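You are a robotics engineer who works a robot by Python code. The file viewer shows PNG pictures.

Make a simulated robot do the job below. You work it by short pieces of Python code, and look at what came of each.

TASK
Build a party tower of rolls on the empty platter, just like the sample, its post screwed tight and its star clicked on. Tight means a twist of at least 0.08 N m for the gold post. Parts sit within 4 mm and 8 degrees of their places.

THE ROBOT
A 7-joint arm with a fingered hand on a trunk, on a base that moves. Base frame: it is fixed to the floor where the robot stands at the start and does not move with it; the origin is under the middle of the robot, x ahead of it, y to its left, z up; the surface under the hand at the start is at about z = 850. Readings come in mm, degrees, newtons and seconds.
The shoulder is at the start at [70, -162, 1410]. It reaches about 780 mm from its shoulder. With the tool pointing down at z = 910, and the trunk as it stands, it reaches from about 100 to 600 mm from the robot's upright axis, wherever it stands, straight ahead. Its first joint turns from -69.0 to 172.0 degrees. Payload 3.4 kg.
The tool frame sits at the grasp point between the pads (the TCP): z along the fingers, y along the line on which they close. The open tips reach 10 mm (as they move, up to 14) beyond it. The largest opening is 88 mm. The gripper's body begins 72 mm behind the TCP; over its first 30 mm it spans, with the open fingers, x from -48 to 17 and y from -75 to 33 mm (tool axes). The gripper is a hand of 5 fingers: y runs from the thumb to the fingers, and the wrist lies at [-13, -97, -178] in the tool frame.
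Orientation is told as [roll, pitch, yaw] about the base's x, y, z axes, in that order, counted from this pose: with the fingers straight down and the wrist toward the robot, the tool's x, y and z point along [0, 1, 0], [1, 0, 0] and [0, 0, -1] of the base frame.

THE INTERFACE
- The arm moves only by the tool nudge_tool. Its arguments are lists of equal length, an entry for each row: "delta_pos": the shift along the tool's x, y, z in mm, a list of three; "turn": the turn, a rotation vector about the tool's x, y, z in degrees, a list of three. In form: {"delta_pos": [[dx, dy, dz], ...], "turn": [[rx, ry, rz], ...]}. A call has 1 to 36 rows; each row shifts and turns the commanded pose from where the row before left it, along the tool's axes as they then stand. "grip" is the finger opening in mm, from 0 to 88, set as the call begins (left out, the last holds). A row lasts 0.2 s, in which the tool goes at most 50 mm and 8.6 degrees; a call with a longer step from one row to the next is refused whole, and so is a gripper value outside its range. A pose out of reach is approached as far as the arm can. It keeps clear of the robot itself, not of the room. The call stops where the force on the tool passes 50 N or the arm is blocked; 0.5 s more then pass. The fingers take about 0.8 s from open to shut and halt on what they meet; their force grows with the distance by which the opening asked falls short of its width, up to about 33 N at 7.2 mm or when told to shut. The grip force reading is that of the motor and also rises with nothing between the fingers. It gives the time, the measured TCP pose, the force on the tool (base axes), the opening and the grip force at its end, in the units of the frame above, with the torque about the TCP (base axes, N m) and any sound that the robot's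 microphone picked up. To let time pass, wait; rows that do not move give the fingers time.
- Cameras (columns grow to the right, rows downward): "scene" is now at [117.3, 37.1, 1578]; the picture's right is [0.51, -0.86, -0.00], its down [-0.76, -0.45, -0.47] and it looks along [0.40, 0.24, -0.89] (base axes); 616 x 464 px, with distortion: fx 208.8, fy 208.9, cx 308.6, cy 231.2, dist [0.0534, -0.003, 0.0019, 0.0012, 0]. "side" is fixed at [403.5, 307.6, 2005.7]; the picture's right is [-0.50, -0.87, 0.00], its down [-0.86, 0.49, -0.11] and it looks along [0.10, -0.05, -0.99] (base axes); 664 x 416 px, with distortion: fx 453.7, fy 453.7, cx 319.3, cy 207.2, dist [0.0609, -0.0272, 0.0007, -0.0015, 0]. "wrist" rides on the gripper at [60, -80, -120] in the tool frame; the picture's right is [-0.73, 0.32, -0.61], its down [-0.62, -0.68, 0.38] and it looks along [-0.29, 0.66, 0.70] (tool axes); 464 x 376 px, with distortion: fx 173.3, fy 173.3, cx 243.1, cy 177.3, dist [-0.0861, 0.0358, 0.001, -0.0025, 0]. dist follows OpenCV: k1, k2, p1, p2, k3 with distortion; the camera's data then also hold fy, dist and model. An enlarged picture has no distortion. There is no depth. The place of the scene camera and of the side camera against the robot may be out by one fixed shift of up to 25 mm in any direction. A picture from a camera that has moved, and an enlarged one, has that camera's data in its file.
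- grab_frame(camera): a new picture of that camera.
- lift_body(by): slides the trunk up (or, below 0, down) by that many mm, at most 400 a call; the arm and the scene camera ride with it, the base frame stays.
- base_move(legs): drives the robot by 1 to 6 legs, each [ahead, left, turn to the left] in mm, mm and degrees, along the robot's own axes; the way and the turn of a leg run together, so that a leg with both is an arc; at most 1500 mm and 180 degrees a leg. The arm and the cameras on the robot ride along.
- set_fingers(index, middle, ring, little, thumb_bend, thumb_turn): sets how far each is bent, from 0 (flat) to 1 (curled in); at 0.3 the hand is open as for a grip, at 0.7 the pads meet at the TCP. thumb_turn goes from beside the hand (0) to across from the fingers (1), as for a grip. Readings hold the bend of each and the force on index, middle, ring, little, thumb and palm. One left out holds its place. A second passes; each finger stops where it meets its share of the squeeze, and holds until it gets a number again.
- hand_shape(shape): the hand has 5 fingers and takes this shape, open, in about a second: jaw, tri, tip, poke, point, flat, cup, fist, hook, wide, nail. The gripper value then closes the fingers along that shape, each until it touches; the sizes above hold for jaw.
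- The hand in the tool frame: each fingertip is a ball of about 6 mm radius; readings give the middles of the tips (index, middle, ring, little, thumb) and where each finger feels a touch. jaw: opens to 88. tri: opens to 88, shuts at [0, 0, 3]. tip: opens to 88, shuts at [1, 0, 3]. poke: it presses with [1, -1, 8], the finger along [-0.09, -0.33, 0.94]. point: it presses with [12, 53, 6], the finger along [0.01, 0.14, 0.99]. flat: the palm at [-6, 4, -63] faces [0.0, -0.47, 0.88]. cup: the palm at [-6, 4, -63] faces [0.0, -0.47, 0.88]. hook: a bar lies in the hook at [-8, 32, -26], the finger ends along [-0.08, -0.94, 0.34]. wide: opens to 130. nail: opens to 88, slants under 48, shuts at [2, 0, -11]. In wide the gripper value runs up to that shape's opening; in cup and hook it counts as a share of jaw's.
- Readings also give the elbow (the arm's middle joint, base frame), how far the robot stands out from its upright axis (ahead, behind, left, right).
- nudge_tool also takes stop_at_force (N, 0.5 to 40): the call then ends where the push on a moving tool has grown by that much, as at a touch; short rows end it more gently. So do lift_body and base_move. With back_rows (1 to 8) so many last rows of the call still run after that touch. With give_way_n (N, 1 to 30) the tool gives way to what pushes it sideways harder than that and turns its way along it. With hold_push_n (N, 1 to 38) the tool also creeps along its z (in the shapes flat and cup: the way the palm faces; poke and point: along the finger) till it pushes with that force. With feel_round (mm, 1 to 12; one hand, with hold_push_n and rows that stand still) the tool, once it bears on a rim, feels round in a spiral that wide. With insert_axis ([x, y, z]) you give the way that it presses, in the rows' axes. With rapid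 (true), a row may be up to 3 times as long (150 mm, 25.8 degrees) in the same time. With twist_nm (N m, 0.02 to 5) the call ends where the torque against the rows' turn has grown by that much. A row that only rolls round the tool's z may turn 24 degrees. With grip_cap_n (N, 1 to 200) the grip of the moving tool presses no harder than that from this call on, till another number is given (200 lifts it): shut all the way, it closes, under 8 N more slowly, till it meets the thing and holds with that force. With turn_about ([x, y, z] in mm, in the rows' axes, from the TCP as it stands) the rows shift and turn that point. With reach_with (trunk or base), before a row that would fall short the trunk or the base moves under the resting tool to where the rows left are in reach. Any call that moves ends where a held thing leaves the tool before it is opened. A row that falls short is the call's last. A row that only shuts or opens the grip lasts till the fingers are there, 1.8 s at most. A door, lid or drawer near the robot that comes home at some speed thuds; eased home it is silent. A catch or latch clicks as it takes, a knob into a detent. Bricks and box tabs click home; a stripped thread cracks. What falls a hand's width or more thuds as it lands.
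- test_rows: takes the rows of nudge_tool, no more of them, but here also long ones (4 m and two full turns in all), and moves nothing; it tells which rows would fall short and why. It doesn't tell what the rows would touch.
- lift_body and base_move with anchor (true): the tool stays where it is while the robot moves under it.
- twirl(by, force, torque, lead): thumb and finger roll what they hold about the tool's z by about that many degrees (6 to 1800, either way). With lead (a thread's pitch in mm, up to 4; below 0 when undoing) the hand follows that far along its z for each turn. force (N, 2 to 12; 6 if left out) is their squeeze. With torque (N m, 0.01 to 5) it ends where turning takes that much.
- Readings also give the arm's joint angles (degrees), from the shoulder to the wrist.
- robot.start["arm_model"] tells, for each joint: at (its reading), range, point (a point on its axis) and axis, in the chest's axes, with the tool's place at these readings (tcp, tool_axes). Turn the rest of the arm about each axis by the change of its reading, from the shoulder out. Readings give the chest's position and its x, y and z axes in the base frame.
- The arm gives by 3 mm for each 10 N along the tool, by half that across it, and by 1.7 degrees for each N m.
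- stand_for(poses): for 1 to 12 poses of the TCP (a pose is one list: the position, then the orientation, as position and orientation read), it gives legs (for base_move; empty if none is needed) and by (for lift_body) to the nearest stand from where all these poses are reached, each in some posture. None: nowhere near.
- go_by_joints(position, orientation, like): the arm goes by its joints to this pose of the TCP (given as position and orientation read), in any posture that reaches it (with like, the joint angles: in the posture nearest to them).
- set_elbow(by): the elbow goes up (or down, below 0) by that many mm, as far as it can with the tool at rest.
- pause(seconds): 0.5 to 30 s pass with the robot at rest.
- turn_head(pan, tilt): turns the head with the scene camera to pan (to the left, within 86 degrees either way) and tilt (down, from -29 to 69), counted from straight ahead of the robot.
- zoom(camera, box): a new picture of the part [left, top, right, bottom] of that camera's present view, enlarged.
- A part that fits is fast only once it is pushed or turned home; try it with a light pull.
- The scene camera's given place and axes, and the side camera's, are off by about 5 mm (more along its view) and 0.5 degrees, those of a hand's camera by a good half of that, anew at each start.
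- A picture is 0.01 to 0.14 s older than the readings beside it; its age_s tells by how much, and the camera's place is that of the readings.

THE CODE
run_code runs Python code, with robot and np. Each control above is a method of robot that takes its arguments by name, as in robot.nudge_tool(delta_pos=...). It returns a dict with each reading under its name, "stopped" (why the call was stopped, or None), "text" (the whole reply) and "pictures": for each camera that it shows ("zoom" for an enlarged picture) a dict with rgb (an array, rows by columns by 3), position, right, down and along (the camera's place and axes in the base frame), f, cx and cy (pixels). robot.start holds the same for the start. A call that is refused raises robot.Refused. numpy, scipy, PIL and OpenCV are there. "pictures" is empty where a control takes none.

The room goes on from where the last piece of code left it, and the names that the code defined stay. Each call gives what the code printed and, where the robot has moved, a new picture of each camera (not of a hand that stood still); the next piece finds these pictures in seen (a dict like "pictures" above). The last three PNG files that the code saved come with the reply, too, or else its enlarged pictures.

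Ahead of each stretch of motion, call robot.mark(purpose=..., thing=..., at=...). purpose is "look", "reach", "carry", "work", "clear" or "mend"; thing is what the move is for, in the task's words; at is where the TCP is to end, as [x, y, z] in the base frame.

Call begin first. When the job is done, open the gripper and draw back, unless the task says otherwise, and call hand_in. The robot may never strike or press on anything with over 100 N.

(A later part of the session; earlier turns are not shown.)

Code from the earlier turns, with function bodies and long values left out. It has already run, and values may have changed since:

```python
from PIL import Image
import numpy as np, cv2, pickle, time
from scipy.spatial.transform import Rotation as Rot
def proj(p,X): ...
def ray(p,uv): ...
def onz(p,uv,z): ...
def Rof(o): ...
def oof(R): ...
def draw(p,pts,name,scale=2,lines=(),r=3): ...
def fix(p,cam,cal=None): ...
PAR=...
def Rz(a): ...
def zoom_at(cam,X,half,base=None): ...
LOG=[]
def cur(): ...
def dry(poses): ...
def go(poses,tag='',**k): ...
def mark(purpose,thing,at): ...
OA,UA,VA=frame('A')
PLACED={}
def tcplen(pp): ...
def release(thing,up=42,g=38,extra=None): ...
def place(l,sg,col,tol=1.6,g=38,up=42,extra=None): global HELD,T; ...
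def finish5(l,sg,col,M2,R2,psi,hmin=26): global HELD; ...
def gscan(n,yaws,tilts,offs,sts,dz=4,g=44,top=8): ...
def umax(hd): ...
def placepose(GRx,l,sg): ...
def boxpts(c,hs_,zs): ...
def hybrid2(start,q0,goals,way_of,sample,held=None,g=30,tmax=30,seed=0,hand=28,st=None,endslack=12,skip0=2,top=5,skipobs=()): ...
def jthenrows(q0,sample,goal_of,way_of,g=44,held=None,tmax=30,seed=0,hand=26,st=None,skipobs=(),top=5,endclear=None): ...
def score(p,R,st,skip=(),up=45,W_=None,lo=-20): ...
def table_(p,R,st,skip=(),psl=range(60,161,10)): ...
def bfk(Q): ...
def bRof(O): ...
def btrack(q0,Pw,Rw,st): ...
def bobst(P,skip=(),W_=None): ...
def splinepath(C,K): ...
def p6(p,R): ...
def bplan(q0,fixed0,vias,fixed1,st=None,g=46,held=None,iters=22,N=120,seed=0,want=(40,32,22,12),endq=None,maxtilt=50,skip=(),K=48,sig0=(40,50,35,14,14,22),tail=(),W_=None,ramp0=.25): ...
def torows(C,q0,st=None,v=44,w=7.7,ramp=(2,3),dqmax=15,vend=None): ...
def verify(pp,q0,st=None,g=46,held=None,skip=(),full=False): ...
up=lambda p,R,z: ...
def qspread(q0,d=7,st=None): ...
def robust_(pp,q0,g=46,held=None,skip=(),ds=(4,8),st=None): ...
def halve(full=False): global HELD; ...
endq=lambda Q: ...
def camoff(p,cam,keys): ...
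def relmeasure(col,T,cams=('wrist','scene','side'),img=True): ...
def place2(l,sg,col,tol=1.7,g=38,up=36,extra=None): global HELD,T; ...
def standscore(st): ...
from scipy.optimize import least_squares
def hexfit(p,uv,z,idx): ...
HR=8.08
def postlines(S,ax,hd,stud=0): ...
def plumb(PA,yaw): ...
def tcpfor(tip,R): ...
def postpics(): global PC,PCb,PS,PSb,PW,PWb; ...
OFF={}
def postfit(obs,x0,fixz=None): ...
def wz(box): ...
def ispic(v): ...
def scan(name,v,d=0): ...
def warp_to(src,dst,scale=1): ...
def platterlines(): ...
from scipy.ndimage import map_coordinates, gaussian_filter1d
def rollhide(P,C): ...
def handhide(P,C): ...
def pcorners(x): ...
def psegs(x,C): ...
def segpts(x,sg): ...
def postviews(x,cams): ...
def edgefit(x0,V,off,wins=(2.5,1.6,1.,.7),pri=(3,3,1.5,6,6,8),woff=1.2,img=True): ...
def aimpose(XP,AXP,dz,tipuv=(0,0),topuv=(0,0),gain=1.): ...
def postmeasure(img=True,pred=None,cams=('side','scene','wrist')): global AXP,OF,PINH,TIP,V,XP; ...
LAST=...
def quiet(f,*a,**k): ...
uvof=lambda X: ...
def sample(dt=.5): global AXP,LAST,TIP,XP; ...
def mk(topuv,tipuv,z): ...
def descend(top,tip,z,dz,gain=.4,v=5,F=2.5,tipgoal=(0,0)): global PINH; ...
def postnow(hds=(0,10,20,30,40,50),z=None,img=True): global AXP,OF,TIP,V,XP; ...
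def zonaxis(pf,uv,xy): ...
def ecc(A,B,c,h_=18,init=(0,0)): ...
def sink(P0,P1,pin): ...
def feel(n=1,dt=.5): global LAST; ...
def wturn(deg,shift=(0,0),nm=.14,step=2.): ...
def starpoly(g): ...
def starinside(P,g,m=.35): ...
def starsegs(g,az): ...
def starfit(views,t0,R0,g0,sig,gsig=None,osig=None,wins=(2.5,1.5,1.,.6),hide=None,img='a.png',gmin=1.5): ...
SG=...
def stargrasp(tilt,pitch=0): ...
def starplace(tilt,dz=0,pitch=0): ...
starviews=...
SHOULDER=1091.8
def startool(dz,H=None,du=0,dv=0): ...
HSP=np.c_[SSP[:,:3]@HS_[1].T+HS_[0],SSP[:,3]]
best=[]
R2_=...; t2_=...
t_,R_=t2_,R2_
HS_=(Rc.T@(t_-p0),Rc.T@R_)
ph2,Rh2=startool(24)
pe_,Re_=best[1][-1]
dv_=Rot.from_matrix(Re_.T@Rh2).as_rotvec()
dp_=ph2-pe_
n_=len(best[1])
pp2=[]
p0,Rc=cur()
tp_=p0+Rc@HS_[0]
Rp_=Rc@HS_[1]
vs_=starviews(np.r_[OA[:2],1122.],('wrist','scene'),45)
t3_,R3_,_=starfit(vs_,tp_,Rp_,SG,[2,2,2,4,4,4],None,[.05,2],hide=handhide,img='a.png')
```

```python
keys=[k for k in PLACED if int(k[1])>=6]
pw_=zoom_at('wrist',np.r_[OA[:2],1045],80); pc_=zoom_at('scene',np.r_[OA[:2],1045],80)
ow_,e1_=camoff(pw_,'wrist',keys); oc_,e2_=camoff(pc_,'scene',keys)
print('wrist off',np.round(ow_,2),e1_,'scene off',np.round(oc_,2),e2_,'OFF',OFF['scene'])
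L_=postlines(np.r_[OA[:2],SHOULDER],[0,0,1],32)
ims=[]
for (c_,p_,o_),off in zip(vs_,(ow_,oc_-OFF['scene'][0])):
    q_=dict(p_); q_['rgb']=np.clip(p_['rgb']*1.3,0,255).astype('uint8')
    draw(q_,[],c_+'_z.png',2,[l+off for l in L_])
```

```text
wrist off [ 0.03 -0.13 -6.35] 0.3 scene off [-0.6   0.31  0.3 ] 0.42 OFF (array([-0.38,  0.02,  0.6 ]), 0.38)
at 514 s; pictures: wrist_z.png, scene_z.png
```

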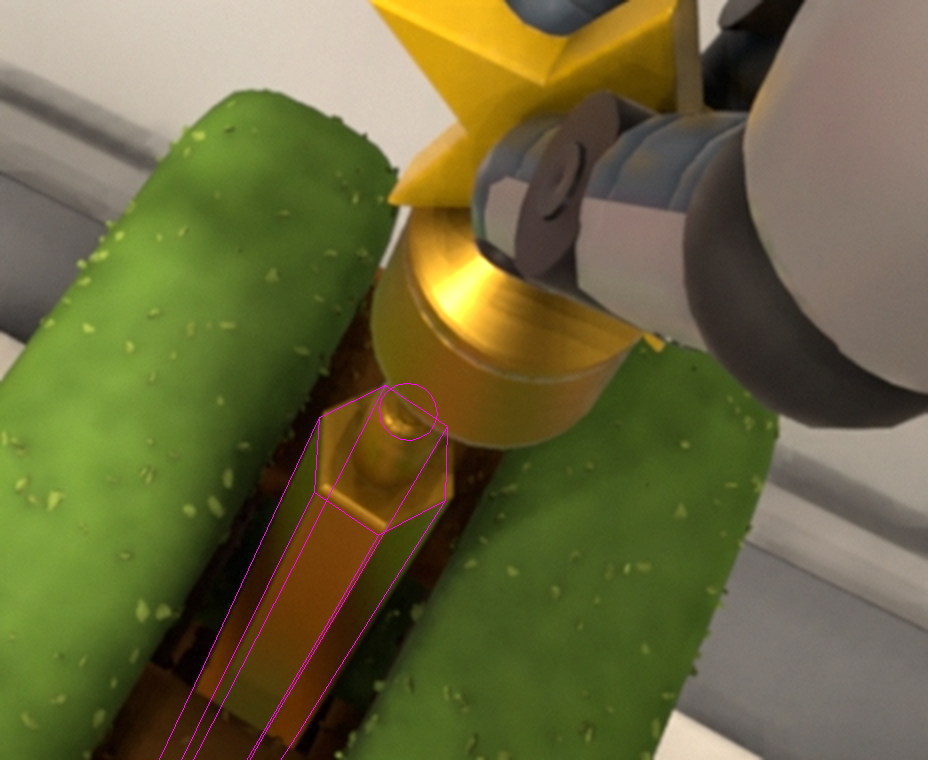

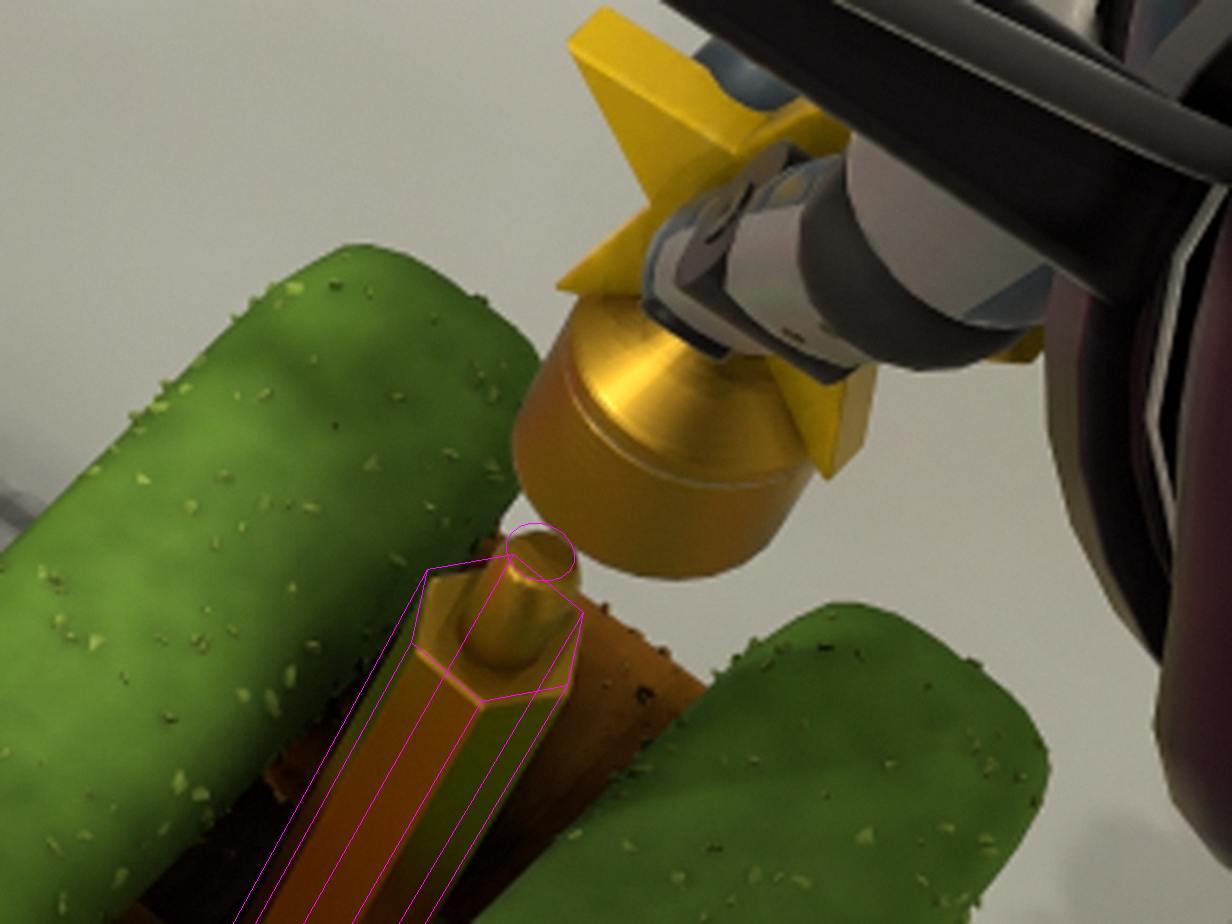

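```python
def postoff(cam,p,o0,zr=(1060,1110),woff=2.5,name=None):
    """offset of a view so that the post model fits; by edges"""
    x0=np.r_[OA[:2],SHOULDER,OA[:2],32.]
    o=np.array(o0,float); C=np.array(p['position']); im=p['rgb'].astype(float)**.7; hh,ww=im.shape[:2]
    top=postlines(np.r_[OA[:2],SHOULDER],[0,0,1],32)[0]
    def segs(x):
        hd=32+x[3]; rr=HR+x[4]; an=np.radians(hd+60*np.arange(7)); T=np.c_[OA[0]+rr*np.cos(an),OA[1]+rr*np.sin(an),np.full(7,SHOULDER)]
        S=[]; az=np.degrees(np.arctan2(C[1]-OA[1],C[0]-OA[0]))
        for i in range(6):
            dm=abs((32+60*i+30-az+180)%360-180)
            if dm<125: S.append(np.linspace(T[i],T[i+1],7)[1:-1])
            dc=abs((32+60*i-az+180)%360-180)
            if dc<115:
                for a,b in ((1.5,9),(9,17),(17,25)): S.append(np.linspace(T[i]-[0,0,a],T[i]-[0,0,b],5))
        return np.array(S)+o+x[:3]
    x=np.zeros(5); sg=np.r_[[woff]*3,3,.15]
    for win in (1.6,1.1,.8,.6):
        M=[]
        for k,P in enumerate(segs(x)):
            uv=proj(p,P)
            if uv.min()<6 or uv[:,0].max()>ww-6 or uv[:,1].max()>hh-6: continue
            if (rollhide(P-o-x[:3],C-o-x[:3])).any(): continue
            tt=uv[-1]-uv[0]; tt/=np.linalg.norm(tt); n=np.array([-tt[1],tt[0]]); c=P.mean(0); n3=np.cross(P[-1]-P[0],c-C); n3/=np.linalg.norm(n3); sc=abs((proj(p,c+n3)[0]-proj(p,c)[0])@n)
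            ds=np.arange(-win-.8,win+.81,.05); uu=np.linspace(uv[0],uv[-1],24); G_=uu[:,None]+n*ds[None,:,None]*sc
            pr=np.stack([np.median(map_coordinates(im[...,ch],[G_[...,1],G_[...,0]],order=1,mode='nearest'),0) for ch in range(3)],1)
            gr=np.linalg.norm(gaussian_filter1d(pr,4,axis=0,order=1),axis=1)/.05; gw=gr*np.exp(-.5*(ds/win/.8)**2); j=int(gw[12:-12].argmax())+12
            while 2<j<len(ds)-3 and max(gr[j-1],gr[j+1])>gr[j]: j+=1 if gr[j+1]>gr[j-1] else -1
            if gr[j]<1. or abs(ds[j])>win: continue
            M.append((k,n[0],n[1],uv.mean(0)@n+ds[j]*sc,sc,min(gr[j]/5,1)))
        M=np.array(M)
        def fun(x,det=False):
            P=segs(x)[M[:,0].astype(int)]; uv=proj(p,P.reshape(-1,3)).reshape(-1,5,2).mean(1); r=((uv*M[:,1:3]).sum(1)-M[:,3])/M[:,4]
            if det: return r
            s_=win/4; rr=r/s_; return np.r_[M[:,5]*np.sign(rr)*np.sqrt(np.log1p(rr*rr))*s_/.2,x/sg]
        x=least_squares(fun,x,x_scale=sg).x
    print('   post in',cam,len(M),'segs med',round(float(np.median(np.abs(fun(x,True)))),2),'off',np.round(o+x[:3],2),'hd',round(32+x[3],1),'dr',round(x[4],2))
    if name:
        q_=dict(p); q_['rgb']=np.clip(p['rgb']*1.3,0,255).astype('uint8'); draw(q_,[],name,2,list(segs(x)))
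    return o+x[:3]
ow2=postoff('wrist',vs_[0][1],ow_,name='wrist_z.png'); oc2=postoff('scene',vs_[1][1],oc_-OFF['scene'][0],name='scene_z.png')
ow3=postoff('wrist',vs_[0][1],np.zeros(3)+ray(vs_[0][1],proj(vs_[0][1],np.r_[OA[:2],SHOULDER]+ow2)[0])*0+ow2*0+ (onz(vs_[0][1],proj(vs_[0][1],np.r_[OA[:2],SHOULDER]+ow2)[0],SHOULDER)-np.r_[OA[:2],SHOULDER]).ravel())
for c_,p_,o_ in vs_:
    d_=np.r_[OA[:2],SHOULDER]-np.array(p_['position']); print(c_,np.round(d_,0),np.round(np.linalg.norm(d_)),np.round(d_/np.linalg.norm(d_),2))
for ow in (ow2,ow3):
    vv=[('wrist',vs_[0][1],ow),('scene',vs_[1][1],oc2)]
    t4_,R4_,_=starfit(vv,t3_-ow,R3_,SG,[4,4,4,2,2,3],None,[.1,.1],hide=handhide,img='a.png')
    print('star uv',np.round((t4_[:2]-OA[:2])@np.c_[UA,VA][:2],2),'dz',round(t4_[2]-SHOULDER,2),np.round(Rot.from_matrix(R4_).as_euler('xyz',degrees=True),1))
print('by TCP',np.round((tp_[:2]-OA[:2])@np.c_[UA,VA][:2],2),round(tp_[2]-SHOULDER,2))
```

```text
post in wrist 17 segs med 0.02 off [ 0.21 -0.35 -4.94] hd 32.0 dr 0.12
   post in scene 16 segs med 0.01 off [-0.51 -0.32 -0.74] hd 32.0 dr -0.02
   post in wrist 17 segs med 0.03 off [[-1.81 -0.57 -0.28]] hd 32.0 dr -0.03
wrist [  87.   10. -194.] 213.0 [ 0.41  0.05 -0.91]
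scene [ 369.  119. -535.] 661.0 [ 0.56  0.18 -0.81]
    [('wrist', 13, 0.04, [0.0, 0.0, 0.0]), ('scene', 18, 0.05, [-0.0, -0.0, -0.0])] sd [0.46 0.18 0.8  0.27 0.45 1.15]
star uv [ 3.   -3.08] dz 28.92 [ -1.4  -0.2 -83.9]
Traceback (most recent call last):
  File "code285", line 47, in <module>
    t4_,R4_,_=starfit(vv,t3_-ow,R3_,SG,[4,4,4,2,2,3],None,[.1,.1],hide=handhide,img='a.png')
              ~~~~~~~^^^^^^^^^^^^^^^^^^^^^^^^^^^^^^^^^^^^^^^^^^^^^^^^^^^^^^^^^^^^^^^^^^^^^^^
  File "code269", line 29, in starfit
    o=o+x[13+3*iv:16+3*iv]; C=np.array(p['position'])-o; Cl=R.T@(C-t); az=np.arctan2(Cl[1],Cl[0]); AZ.append(az); Sg=starsegs(g,az); im=p['rgb'].astype(float)**.7; hh,ww=im.shape[:2]
                                                            ~~~^^~~~~
ValueError: matmul: Input operand 1 has a mismatch in its core dimension 0, with gufunc signature (n?,k),(k,m?)->(n?,m?) (size 1 is different from 3)
at 514 s; pictures: scene_z.png, t_.png, a.png
```

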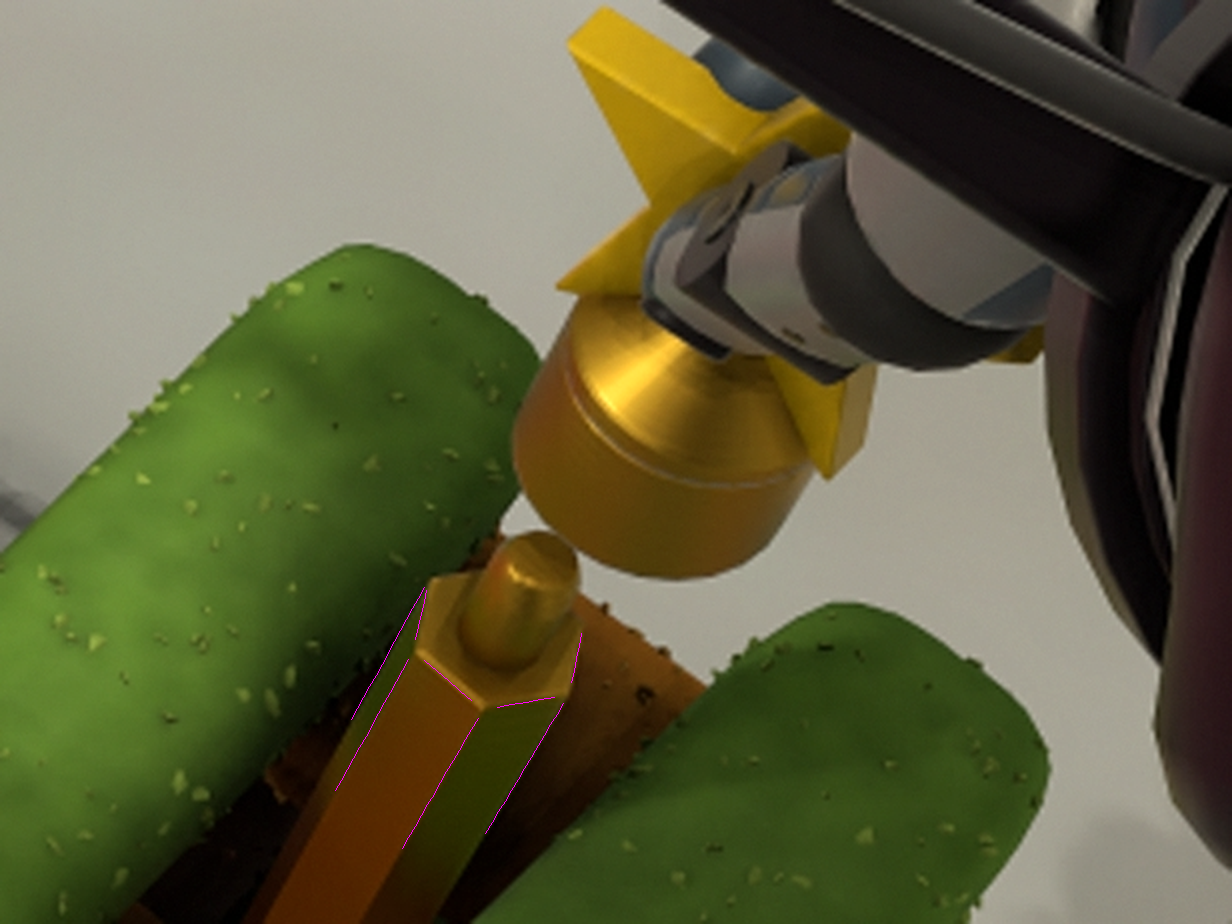

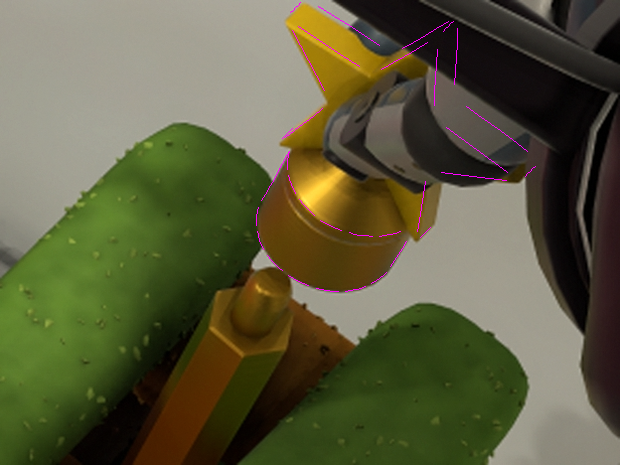

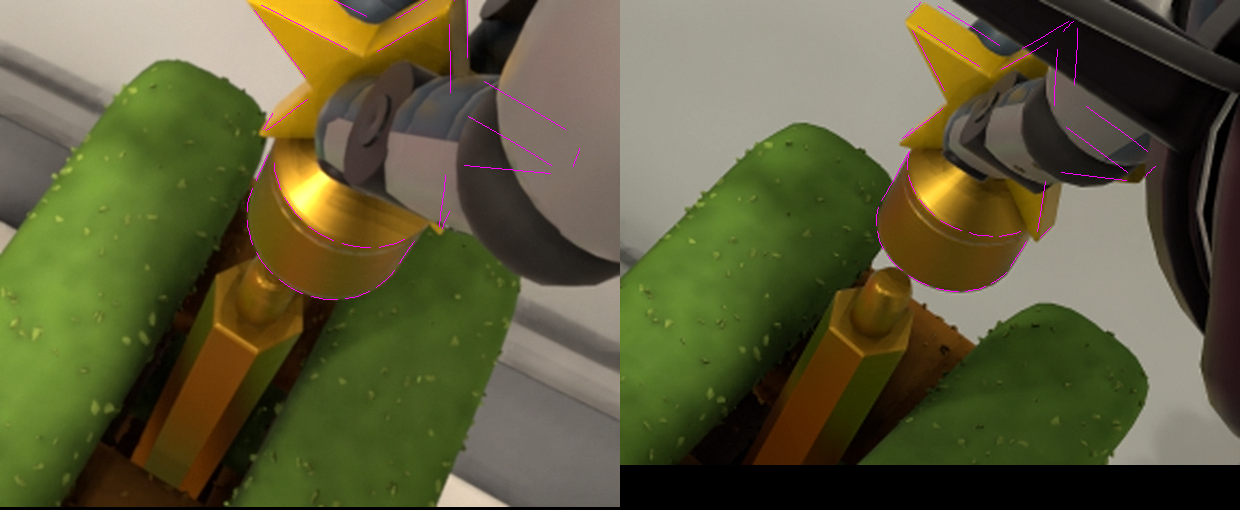

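```python
ow3=ow3.ravel()
vw_=zoom_at('wrist',tp_+[0,0,24],48); vc_=zoom_at('scene',tp_+[0,0,24],48)
vw_=fix(vw_,'wrist'); vc_=fix(vc_,'scene')
outs=[]
for a_ in (0,-3,-6,3):
    R0_=Rot.from_rotvec(VA*a_,degrees=True).as_matrix()@Rp_
    c0_=tp_+Rp_@[0,0,34.]
    t0_=tp_+np.array([-.8,-.3,.7])
    t4_,R4_,_=starfit([('wrist',vw_,np.zeros(3)),('scene',vc_,np.array([1.,.2,.9]))],t0_,R0_,SG,[3,3,3,5,5,5],None,[.05,2],wins=(3,2.2,1.5,1.,.6),hide=handhide,img='s%d.png'%len(outs))
    outs.append((t4_,R4_))
    print(a_,np.round(t4_,1),'axis uv deg',np.round(np.degrees(R4_[:,2]@np.c_[UA,VA]),1),'hd',round(np.degrees(np.arctan2(R4_[1,0],R4_[0,0])),1))
Image.open('s1.png').resize((1860,765),Image.LANCZOS).save('a.png')
Image.open('s2.png').resize((1860,765),Image.LANCZOS).save('b.png')
Image.open('s0.png').resize((1860,765),Image.LANCZOS).save('c.png')
```

```text
[('wrist', 20, 0.07, [-0.0, 0.0, -0.0]), ('scene', 20, 0.04, [0.0, -0.0, 0.0])] sd [0.43 0.16 0.93 0.2  0.47 0.87]
0 [ 610.3  552.4 1117.9] axis uv deg [0.9 0.3] hd -83.3
    [('wrist', 20, 0.06, [-0.0, 0.0, -0.0]), ('scene', 20, 0.05, [0.0, -0.0, -0.0])] sd [0.42 0.16 0.93 0.2  0.47 0.87]
-3 [ 610.3  552.4 1117.9] axis uv deg [1.  0.3] hd -83.1
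    [('wrist', 15, 0.17, [0.0, 0.0, -0.0]), ('scene', 20, 0.1, [-0.2, -0.2, 0.2])] sd [0.73 0.2  1.58 0.39 0.61 1.68]
-6 [ 610.9  552.7 1117.6] axis uv deg [-5.   0.4] hd -83.8
    [('wrist', 20, 0.07, [-0.0, 0.0, -0.0]), ('scene', 20, 0.04, [0.1, 0.0, -0.1])] sd [0.42 0.16 0.92 0.21 0.48 0.87]
3 [ 610.4  552.4 1117.7] axis uv deg [1.  0.3] hd -83.2
at 514 s; pictures: a.png, b.png, c.png
```

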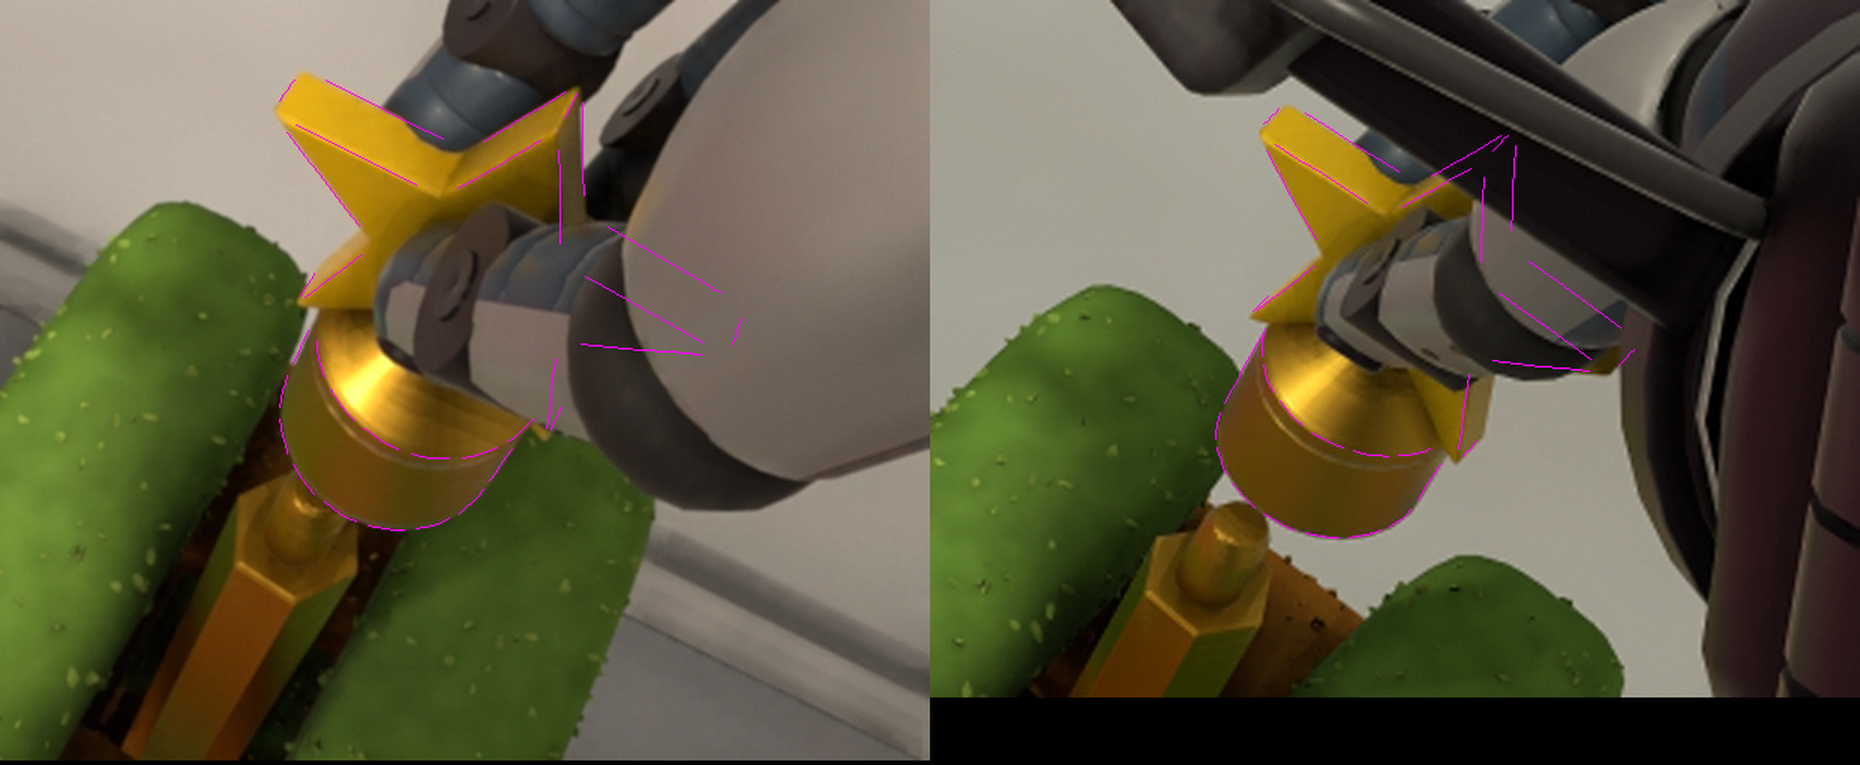

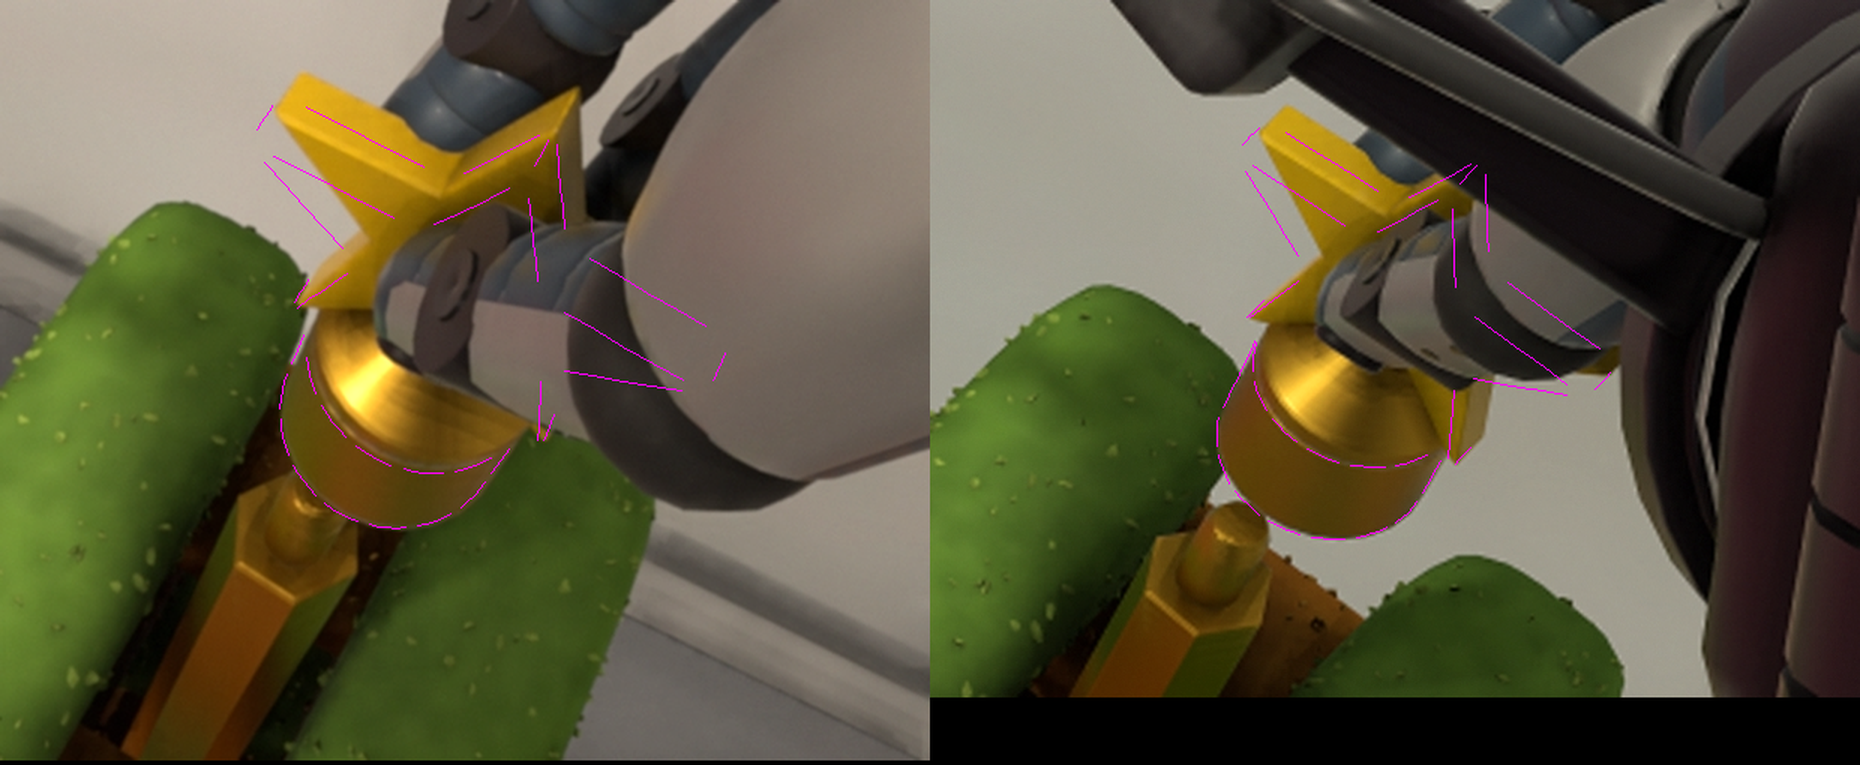

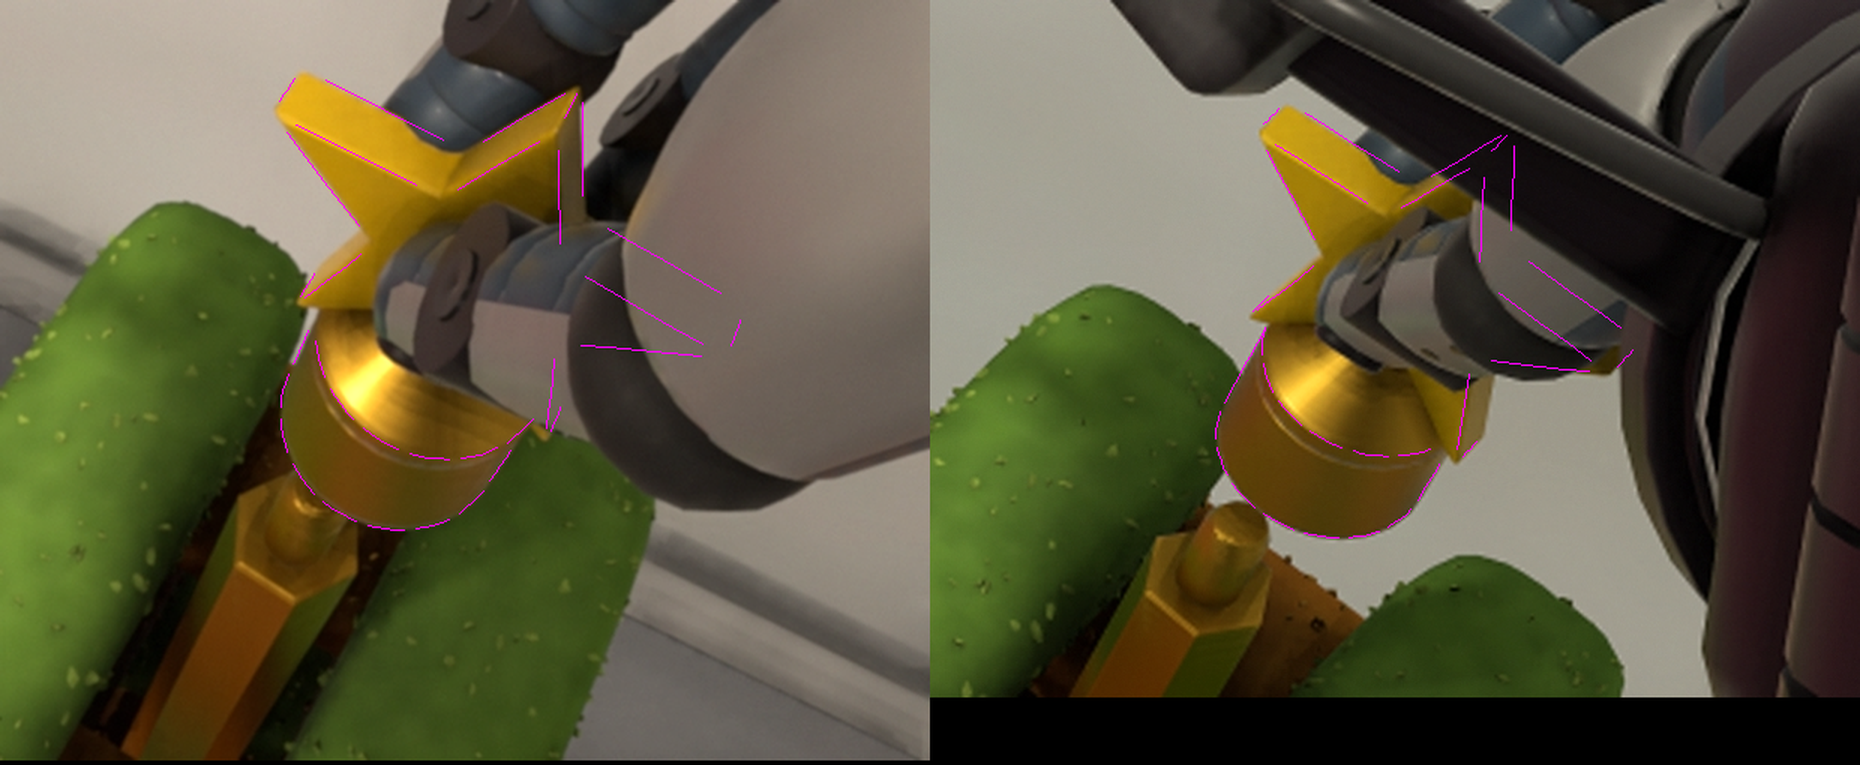

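```python
t4_,R4_=outs[0]
p0,Rc=cur()
HS_=(Rc.T@(t4_-p0),Rc.T@R4_)
star_true=np.array([611.5,552.9,1119.6])
def starmove(st,Rs,dz,n=3,fix_rot=True):
    p0,Rc=cur(); Rt=Rz(PAR['Ah']-90); dR=Rt@Rs.T if fix_rot else np.eye(3); rv=Rot.from_matrix(dR).as_rotvec()
    tgt=np.r_[OA[:2],SHOULDER+dz]; out=[]
    for i in range(1,n+1):
        s=i/n; sl=min(1,s*1.5); D=Rot.from_rotvec(rv*sl).as_matrix(); c=st+(tgt-st)*[sl,sl,s]
        out.append((c-D@(Rc@HS_[0]),D@Rc))
    return out
pp3=starmove(star_true,R4_,17.5,3)
for p_,R__ in pp3: print(np.round(p_,1),np.round(oof(R__),1))
r=go(pp3+[pp3[-1]],'over pin')
```

```text
[ 611.3  555.7 1154.4] [21.4 -4.7  9.4]
[ 609.1  556.8 1151. ] [21.5 -5.1  9.1]
[ 609.1  556.8 1147.6] [21.5 -5.1  9.1]
over pin t 515.4 p [606.3, 555.3, 1148.7] o [21.3, -5.5, 9.1] F [0.1, 0.6, 1.2] gap 1.2 gf 14.0 ff [5.7, 6.9, 0.0, 0.1, 12.5, 0.1] | q [84.7, 23.7, -116.7, 112.3, 21.9, -67.5, 132.5] psi 112.0 stand [ 148.   357.3   20.5 1454.7]  
   extra {'touch': [[8.7, 3.0, 3.2], [-7.1, 1.9, 2.3], None, None, [0.7, -3.7, 0.8]], "joints allow a turn about the tool's z of": [70.0, -360.0]}
at 515 s; pictures: scene, wrist, side
```

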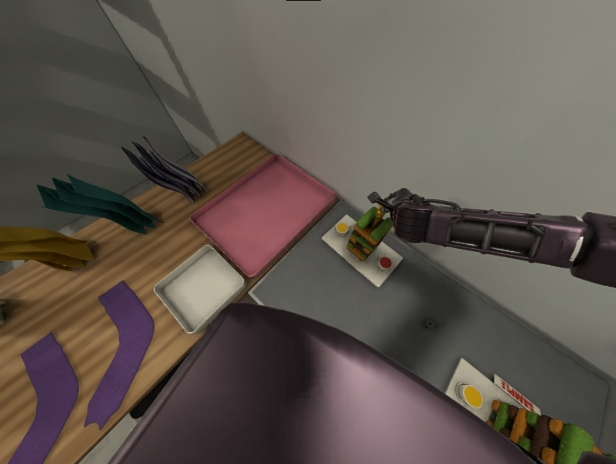

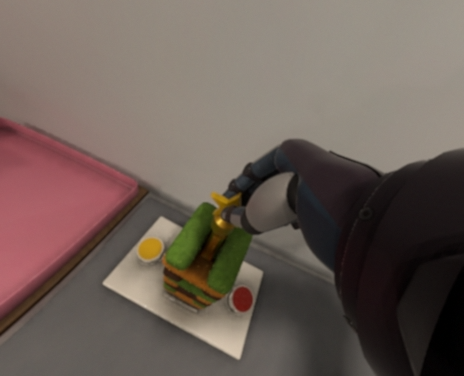

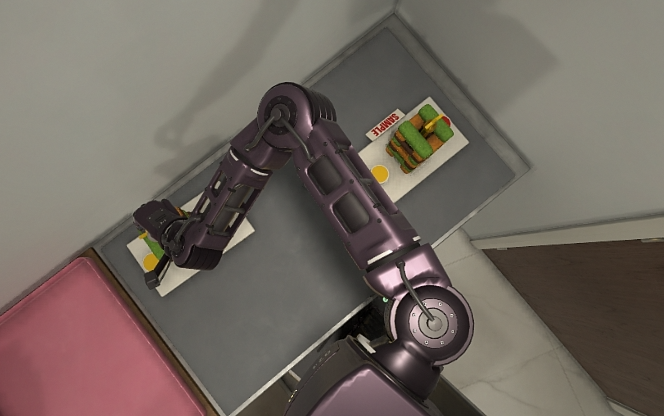

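```python
def starrel(guess,Rg_,zprior=None):
    X=np.r_[OA[:2],guess[2]+8]
    vw=fix(zoom_at('wrist',X,58),'wrist'); vc=fix(zoom_at('scene',X,58),'scene')
    p0,Rc=cur()
    keys=[k for k in PLACED if int(k[1])>=6]
    ow,_=camoff(zoom_at('wrist',np.r_[OA[:2],1045],80),'wrist',keys)
    ow=postoff('wrist',vw,ow); oc=postoff('scene',vc,oc2,woff=.6)
    tw=p0+Rc@HS_[0]; Rw=Rc@HS_[1]
    tw2,Rw2,_=starfit([('wrist',vw,np.zeros(3))],tw,Rw,SG,[1.5,1.5,1.5,3,3,3],None,[.02],wins=(2.5,1.5,1.,.6),hide=handhide,img='s0.png')
    print('   wrist frame star',np.round(tw2,1),'pred',np.round(tw,1),'axis uv',np.round(np.degrees(Rw2[:,2]@np.c_[UA,VA]),1),'hd',round(np.degrees(np.arctan2(Rw2[1,0],Rw2[0,0])),1))
    g0=tw2-ow
    tc,Rc2,_=starfit([('scene',vc,oc)],g0,Rw2,SG,[2.5,2.5,2.5,.5,.5,1],None,[.02],wins=(3,2,1.4,1.,.6),hide=handhide,img='s1.png')
    Image.fromarray(np.hstack([np.array(Image.open(n_).convert('RGB')) for n_ in('s0.png','s1.png')])).resize((1860,765),Image.LANCZOS).save('a.png')
    dw=np.r_[OA[:2],SHOULDER]+ow-np.array(vw['position']); dw/=np.linalg.norm(dw); dc=tc+oc-np.array(vc['position']); dc/=np.linalg.norm(dc)
    uv_=np.c_[UA,VA][:2]
    for z in np.arange(round(g0[2])-6,round(g0[2])+3,2.):
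        a=g0+dw*(z-g0[2])/dw[2]; b=tc+dc*(z-tc[2])/dc[2]
        print('   dz %.1f'%(z-SHOULDER),'wrist uv',np.round((a[:2]-OA[:2])@uv_,2),'scene uv',np.round((b[:2]-OA[:2])@uv_,2))
    print('   dz by TCP',round(tw2[2]-SHOULDER,1))
    return g0,tc,dw,dc,Rw2,tw2
out_=starrel(np.r_[OA[:2],SHOULDER+17.5],None)
```

```text
post in wrist 15 segs med 0.04 off [ 0.07  0.47 -4.28] hd 31.9 dr 0.15
   post in scene 16 segs med 0.0 off [-0.55 -0.53 -0.82] hd 31.9 dr -0.03
    [('wrist', 14, 0.31, [-0.0, 0.0, -0.0])] sd [0.68 0.35 1.34 0.41 1.46 1.77]
   wrist frame star [ 603.6  554.6 1110.1] pred [ 605.1  553.8 1110.4] axis uv [2.7 1.8] hd -84.6
    [('scene', 13, 0.09, [0.0, 0.0, 0.0])] sd [1.35 0.49 1.96 0.47 0.46 1.  ]
   dz 16.2 wrist uv [-0.97 -1.01] scene uv [2.19 2.08]
   dz 18.2 wrist uv [-1.98 -0.98] scene uv [0.73 1.77]
   dz 20.2 wrist uv [-3.   -0.94] scene uv [-0.74  1.46]
   dz 22.2 wrist uv [-4.01 -0.9 ] scene uv [-2.2   1.15]
   dz 24.2 wrist uv [-5.02 -0.86] scene uv [-3.67  0.84]
   dz by TCP 18.3
at 515 s; pictures: t_.png, s1.png, a.png
```

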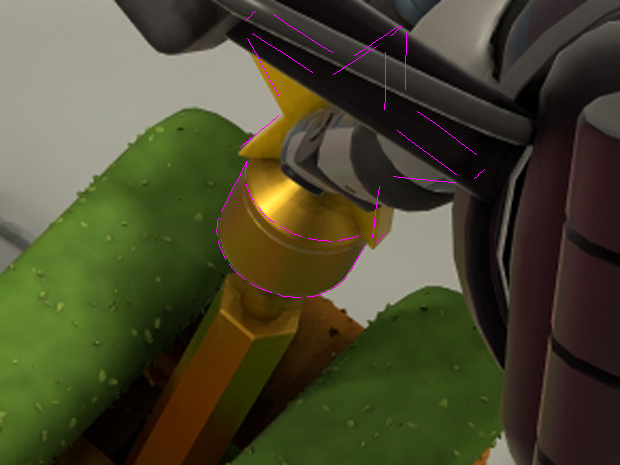

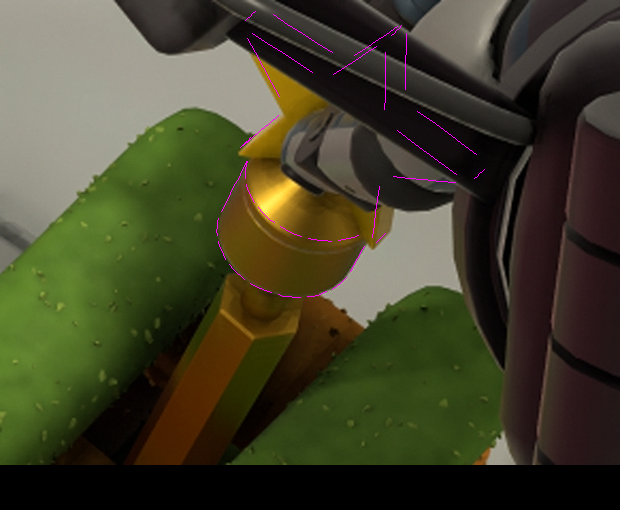

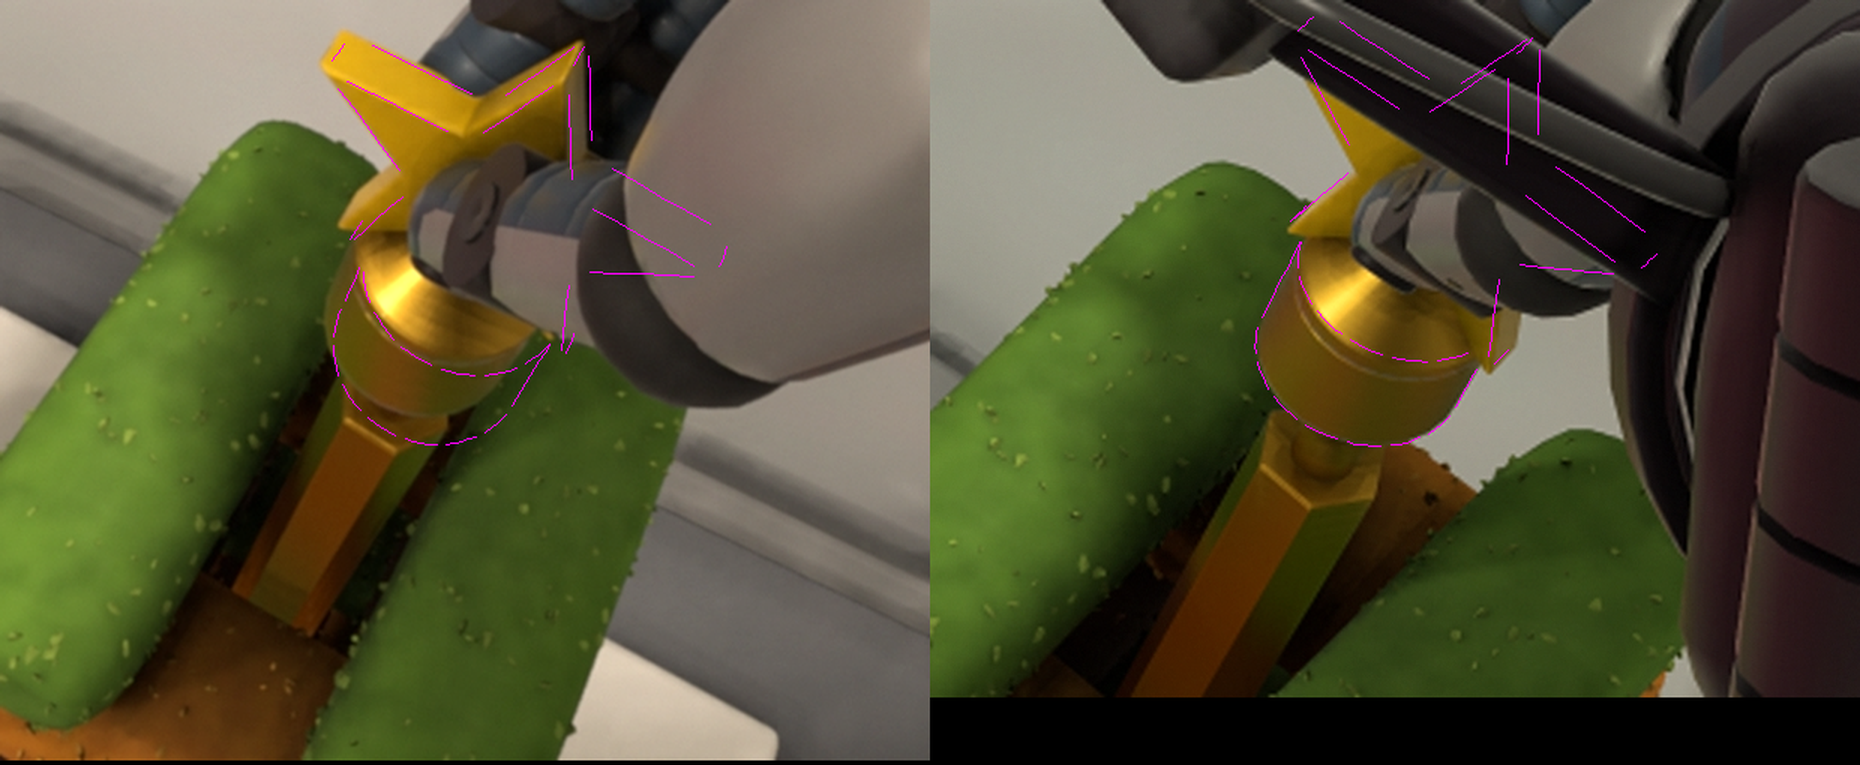

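```python
def camframe(p): return np.array(p['position'],float),np.c_[p['right'],p['down'],p['along']]
# rigid reference: the same zoom box gives the same axes relative to the camera
g1=robot.grab_frame(camera='wrist'); 
print({k:v for k,v in g1['pictures']['wrist'].items() if k!='rgb'})
print({k:v for k,v in g1.items() if k not in('pictures','text')})
print(LOG[-2]['position'],LOG[-2]['orientation'],LOG[-1]['position'],LOG[-1]['orientation'])
print(vw_['position'],vs_[0][1]['position'])
```

```text
{'position': array([ 513.7,  554.6, 1273.8]), 'right': array([ 0.43, -0.84,  0.33]), 'down': array([-0.54, -0.54, -0.65]), 'along': array([ 0.72,  0.1 , -0.69]), 'f': 173.3, 'cx': 243.1, 'cy': 177.3, 'fy': 173.3, 'dist': array([-0.09,  0.04,  0.  , -0.  ,  0.  ]), 'model': 'radial', 'age_s': 0.046}
{'stopped': None, 'taken': ''}
[612.3, 554.0, 1156.1] [21.3, -4.2, 9.7] [606.3, 555.3, 1148.7] [21.3, -5.5, 9.1]
[ 520.24  545.8  1286.11] [ 520.24  545.8  1286.11]
at 515 s; pictures: none, as the robot has not moved
```

```python
pA,RA_=np.array(LOG[-2]['position'],float),Rof(LOG[-2]['orientation']); pB,RB_=cur()
gB=fix(g1['pictures']['wrist'],'wrist')
print('cam in tool A',np.round(RA_.T@(vw_['position']-pA),2),'B',np.round(RB_.T@(gB['position']-pB),2))
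print('raw in tool B',np.round(RB_.T@(g1['pictures']['wrist']['position']-pB),2),np.round(RB_.T@g1['pictures']['wrist']['along'],3))
X=np.r_[OA[:2],1128.]
vwB=fix(zoom_at('wrist',X,55),'wrist'); vcB=fix(zoom_at('scene',X,55),'scene')
tw=pB+RB_@HS_[0]; Rw=RB_@HS_[1]
res_=[]
for a_ in (0,-3,-6):
  for b_ in (0,3,-3):
    D=Rot.from_rotvec(VA*a_+UA*b_,degrees=True).as_matrix(); c0=tw+Rw@[0,0,40.]
    t0_=c0+D@(tw-c0)
    tw2,Rw2,_=starfit([('wrist',vwB,np.zeros(3))],t0_,D@Rw,SG,[3,3,2,5,5,5],None,[.02],wins=(3,2.2,1.5,1.,.6),hide=handhide,img='s%d.png'%len(res_))
    res_.append((tw2,Rw2))
    print(a_,b_,np.round(tw2,1),'axis uv',np.round(np.degrees(Rw2[:,2]@np.c_[UA,VA]),1),'hd',round(np.degrees(np.arctan2(Rw2[1,0],Rw2[0,0])),1))
Image.fromarray(np.vstack([np.hstack([np.array(Image.open('s%d.png'%(3*i+j)).convert('RGB')) for j in range(3)]) for i in range(3)])).save('a.png')
Image.fromarray(np.clip(vwB['rgb']*1.2,0,255).astype('uint8')).resize((1160,940),Image.LANCZOS).save('b.png')
Image.fromarray(np.clip(vcB['rgb']*1.2,0,255).astype('uint8')).resize((1232,928),Image.LANCZOS).save('c.png')
```

```text
cam in tool A [  56.47  -82.35 -124.39] B [  57.73  -81.16 -123.42]
raw in tool B [  61.42  -79.13 -119.12] [-0.29  0.66  0.7 ]
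    [('wrist', 15, 0.22, [-0.0, 0.0, 0.0])] sd [0.66 0.2  1.71 0.29 1.17 1.55]
0 0 [ 602.   555.6 1110.9] axis uv [6.  0.2] hd -77.9
    [('wrist', 20, 0.07, [0.0, 0.0, -0.0])] sd [0.46 0.17 0.99 0.21 0.56 1.16]
0 3 [ 605.9  557.7 1110. ] axis uv [-0.1 -0.7] hd -81.3
    [('wrist', 14, 0.14, [-0.0, 0.0, 0.0])] sd [0.66 0.23 1.64 0.34 1.13 1.22]
0 -3 [ 603.   552.4 1111.6] axis uv [5.1 3.9] hd -78.4
    [('wrist', 20, 0.05, [-0.0, 0.0, -0.0])] sd [0.45 0.17 0.98 0.21 0.56 1.03]
-3 0 [ 605.9  557.7 1109.9] axis uv [-0.  -0.7] hd -81.6
    [('wrist', 20, 0.07, [-0.0, 0.0, -0.0])] sd [0.46 0.18 0.98 0.23 0.58 1.12]
-3 3 [ 605.9  557.7 1109.9] axis uv [-0.  -0.8] hd -81.6
    [('wrist', 13, 0.22, [-0.0, -0.0, 0.0])] sd [0.75 0.31 1.7  0.43 1.   1.52]
-3 -3 [ 605.4  550.5 1111.5] axis uv [2.6 6. ] hd -81.3
    [('wrist', 13, 0.07, [-0.0, 0.0, 0.0])] sd [0.81 0.31 1.64 0.37 0.75 1.68]
-6 0 [ 606.1  556.6 1110.7] axis uv [-4.9 -2.2] hd -92.7
    [('wrist', 20, 0.07, [-0.0, 0.0, -0.0])] sd [0.45 0.18 0.97 0.24 0.56 1.09]
-6 3 [ 605.9  557.7 1109.9] axis uv [-0.1 -0.7] hd -81.7
    [('wrist', 9, 0.07, [0.0, -0.0, 0.0])] sd [0.84 0.33 1.76 0.41 0.86 1.05]
-6 -3 [ 610.   549.9 1111.2] axis uv [-4.4  5.2] hd -84.4
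at 515 s; pictures: a.png, b.png, c.png
```

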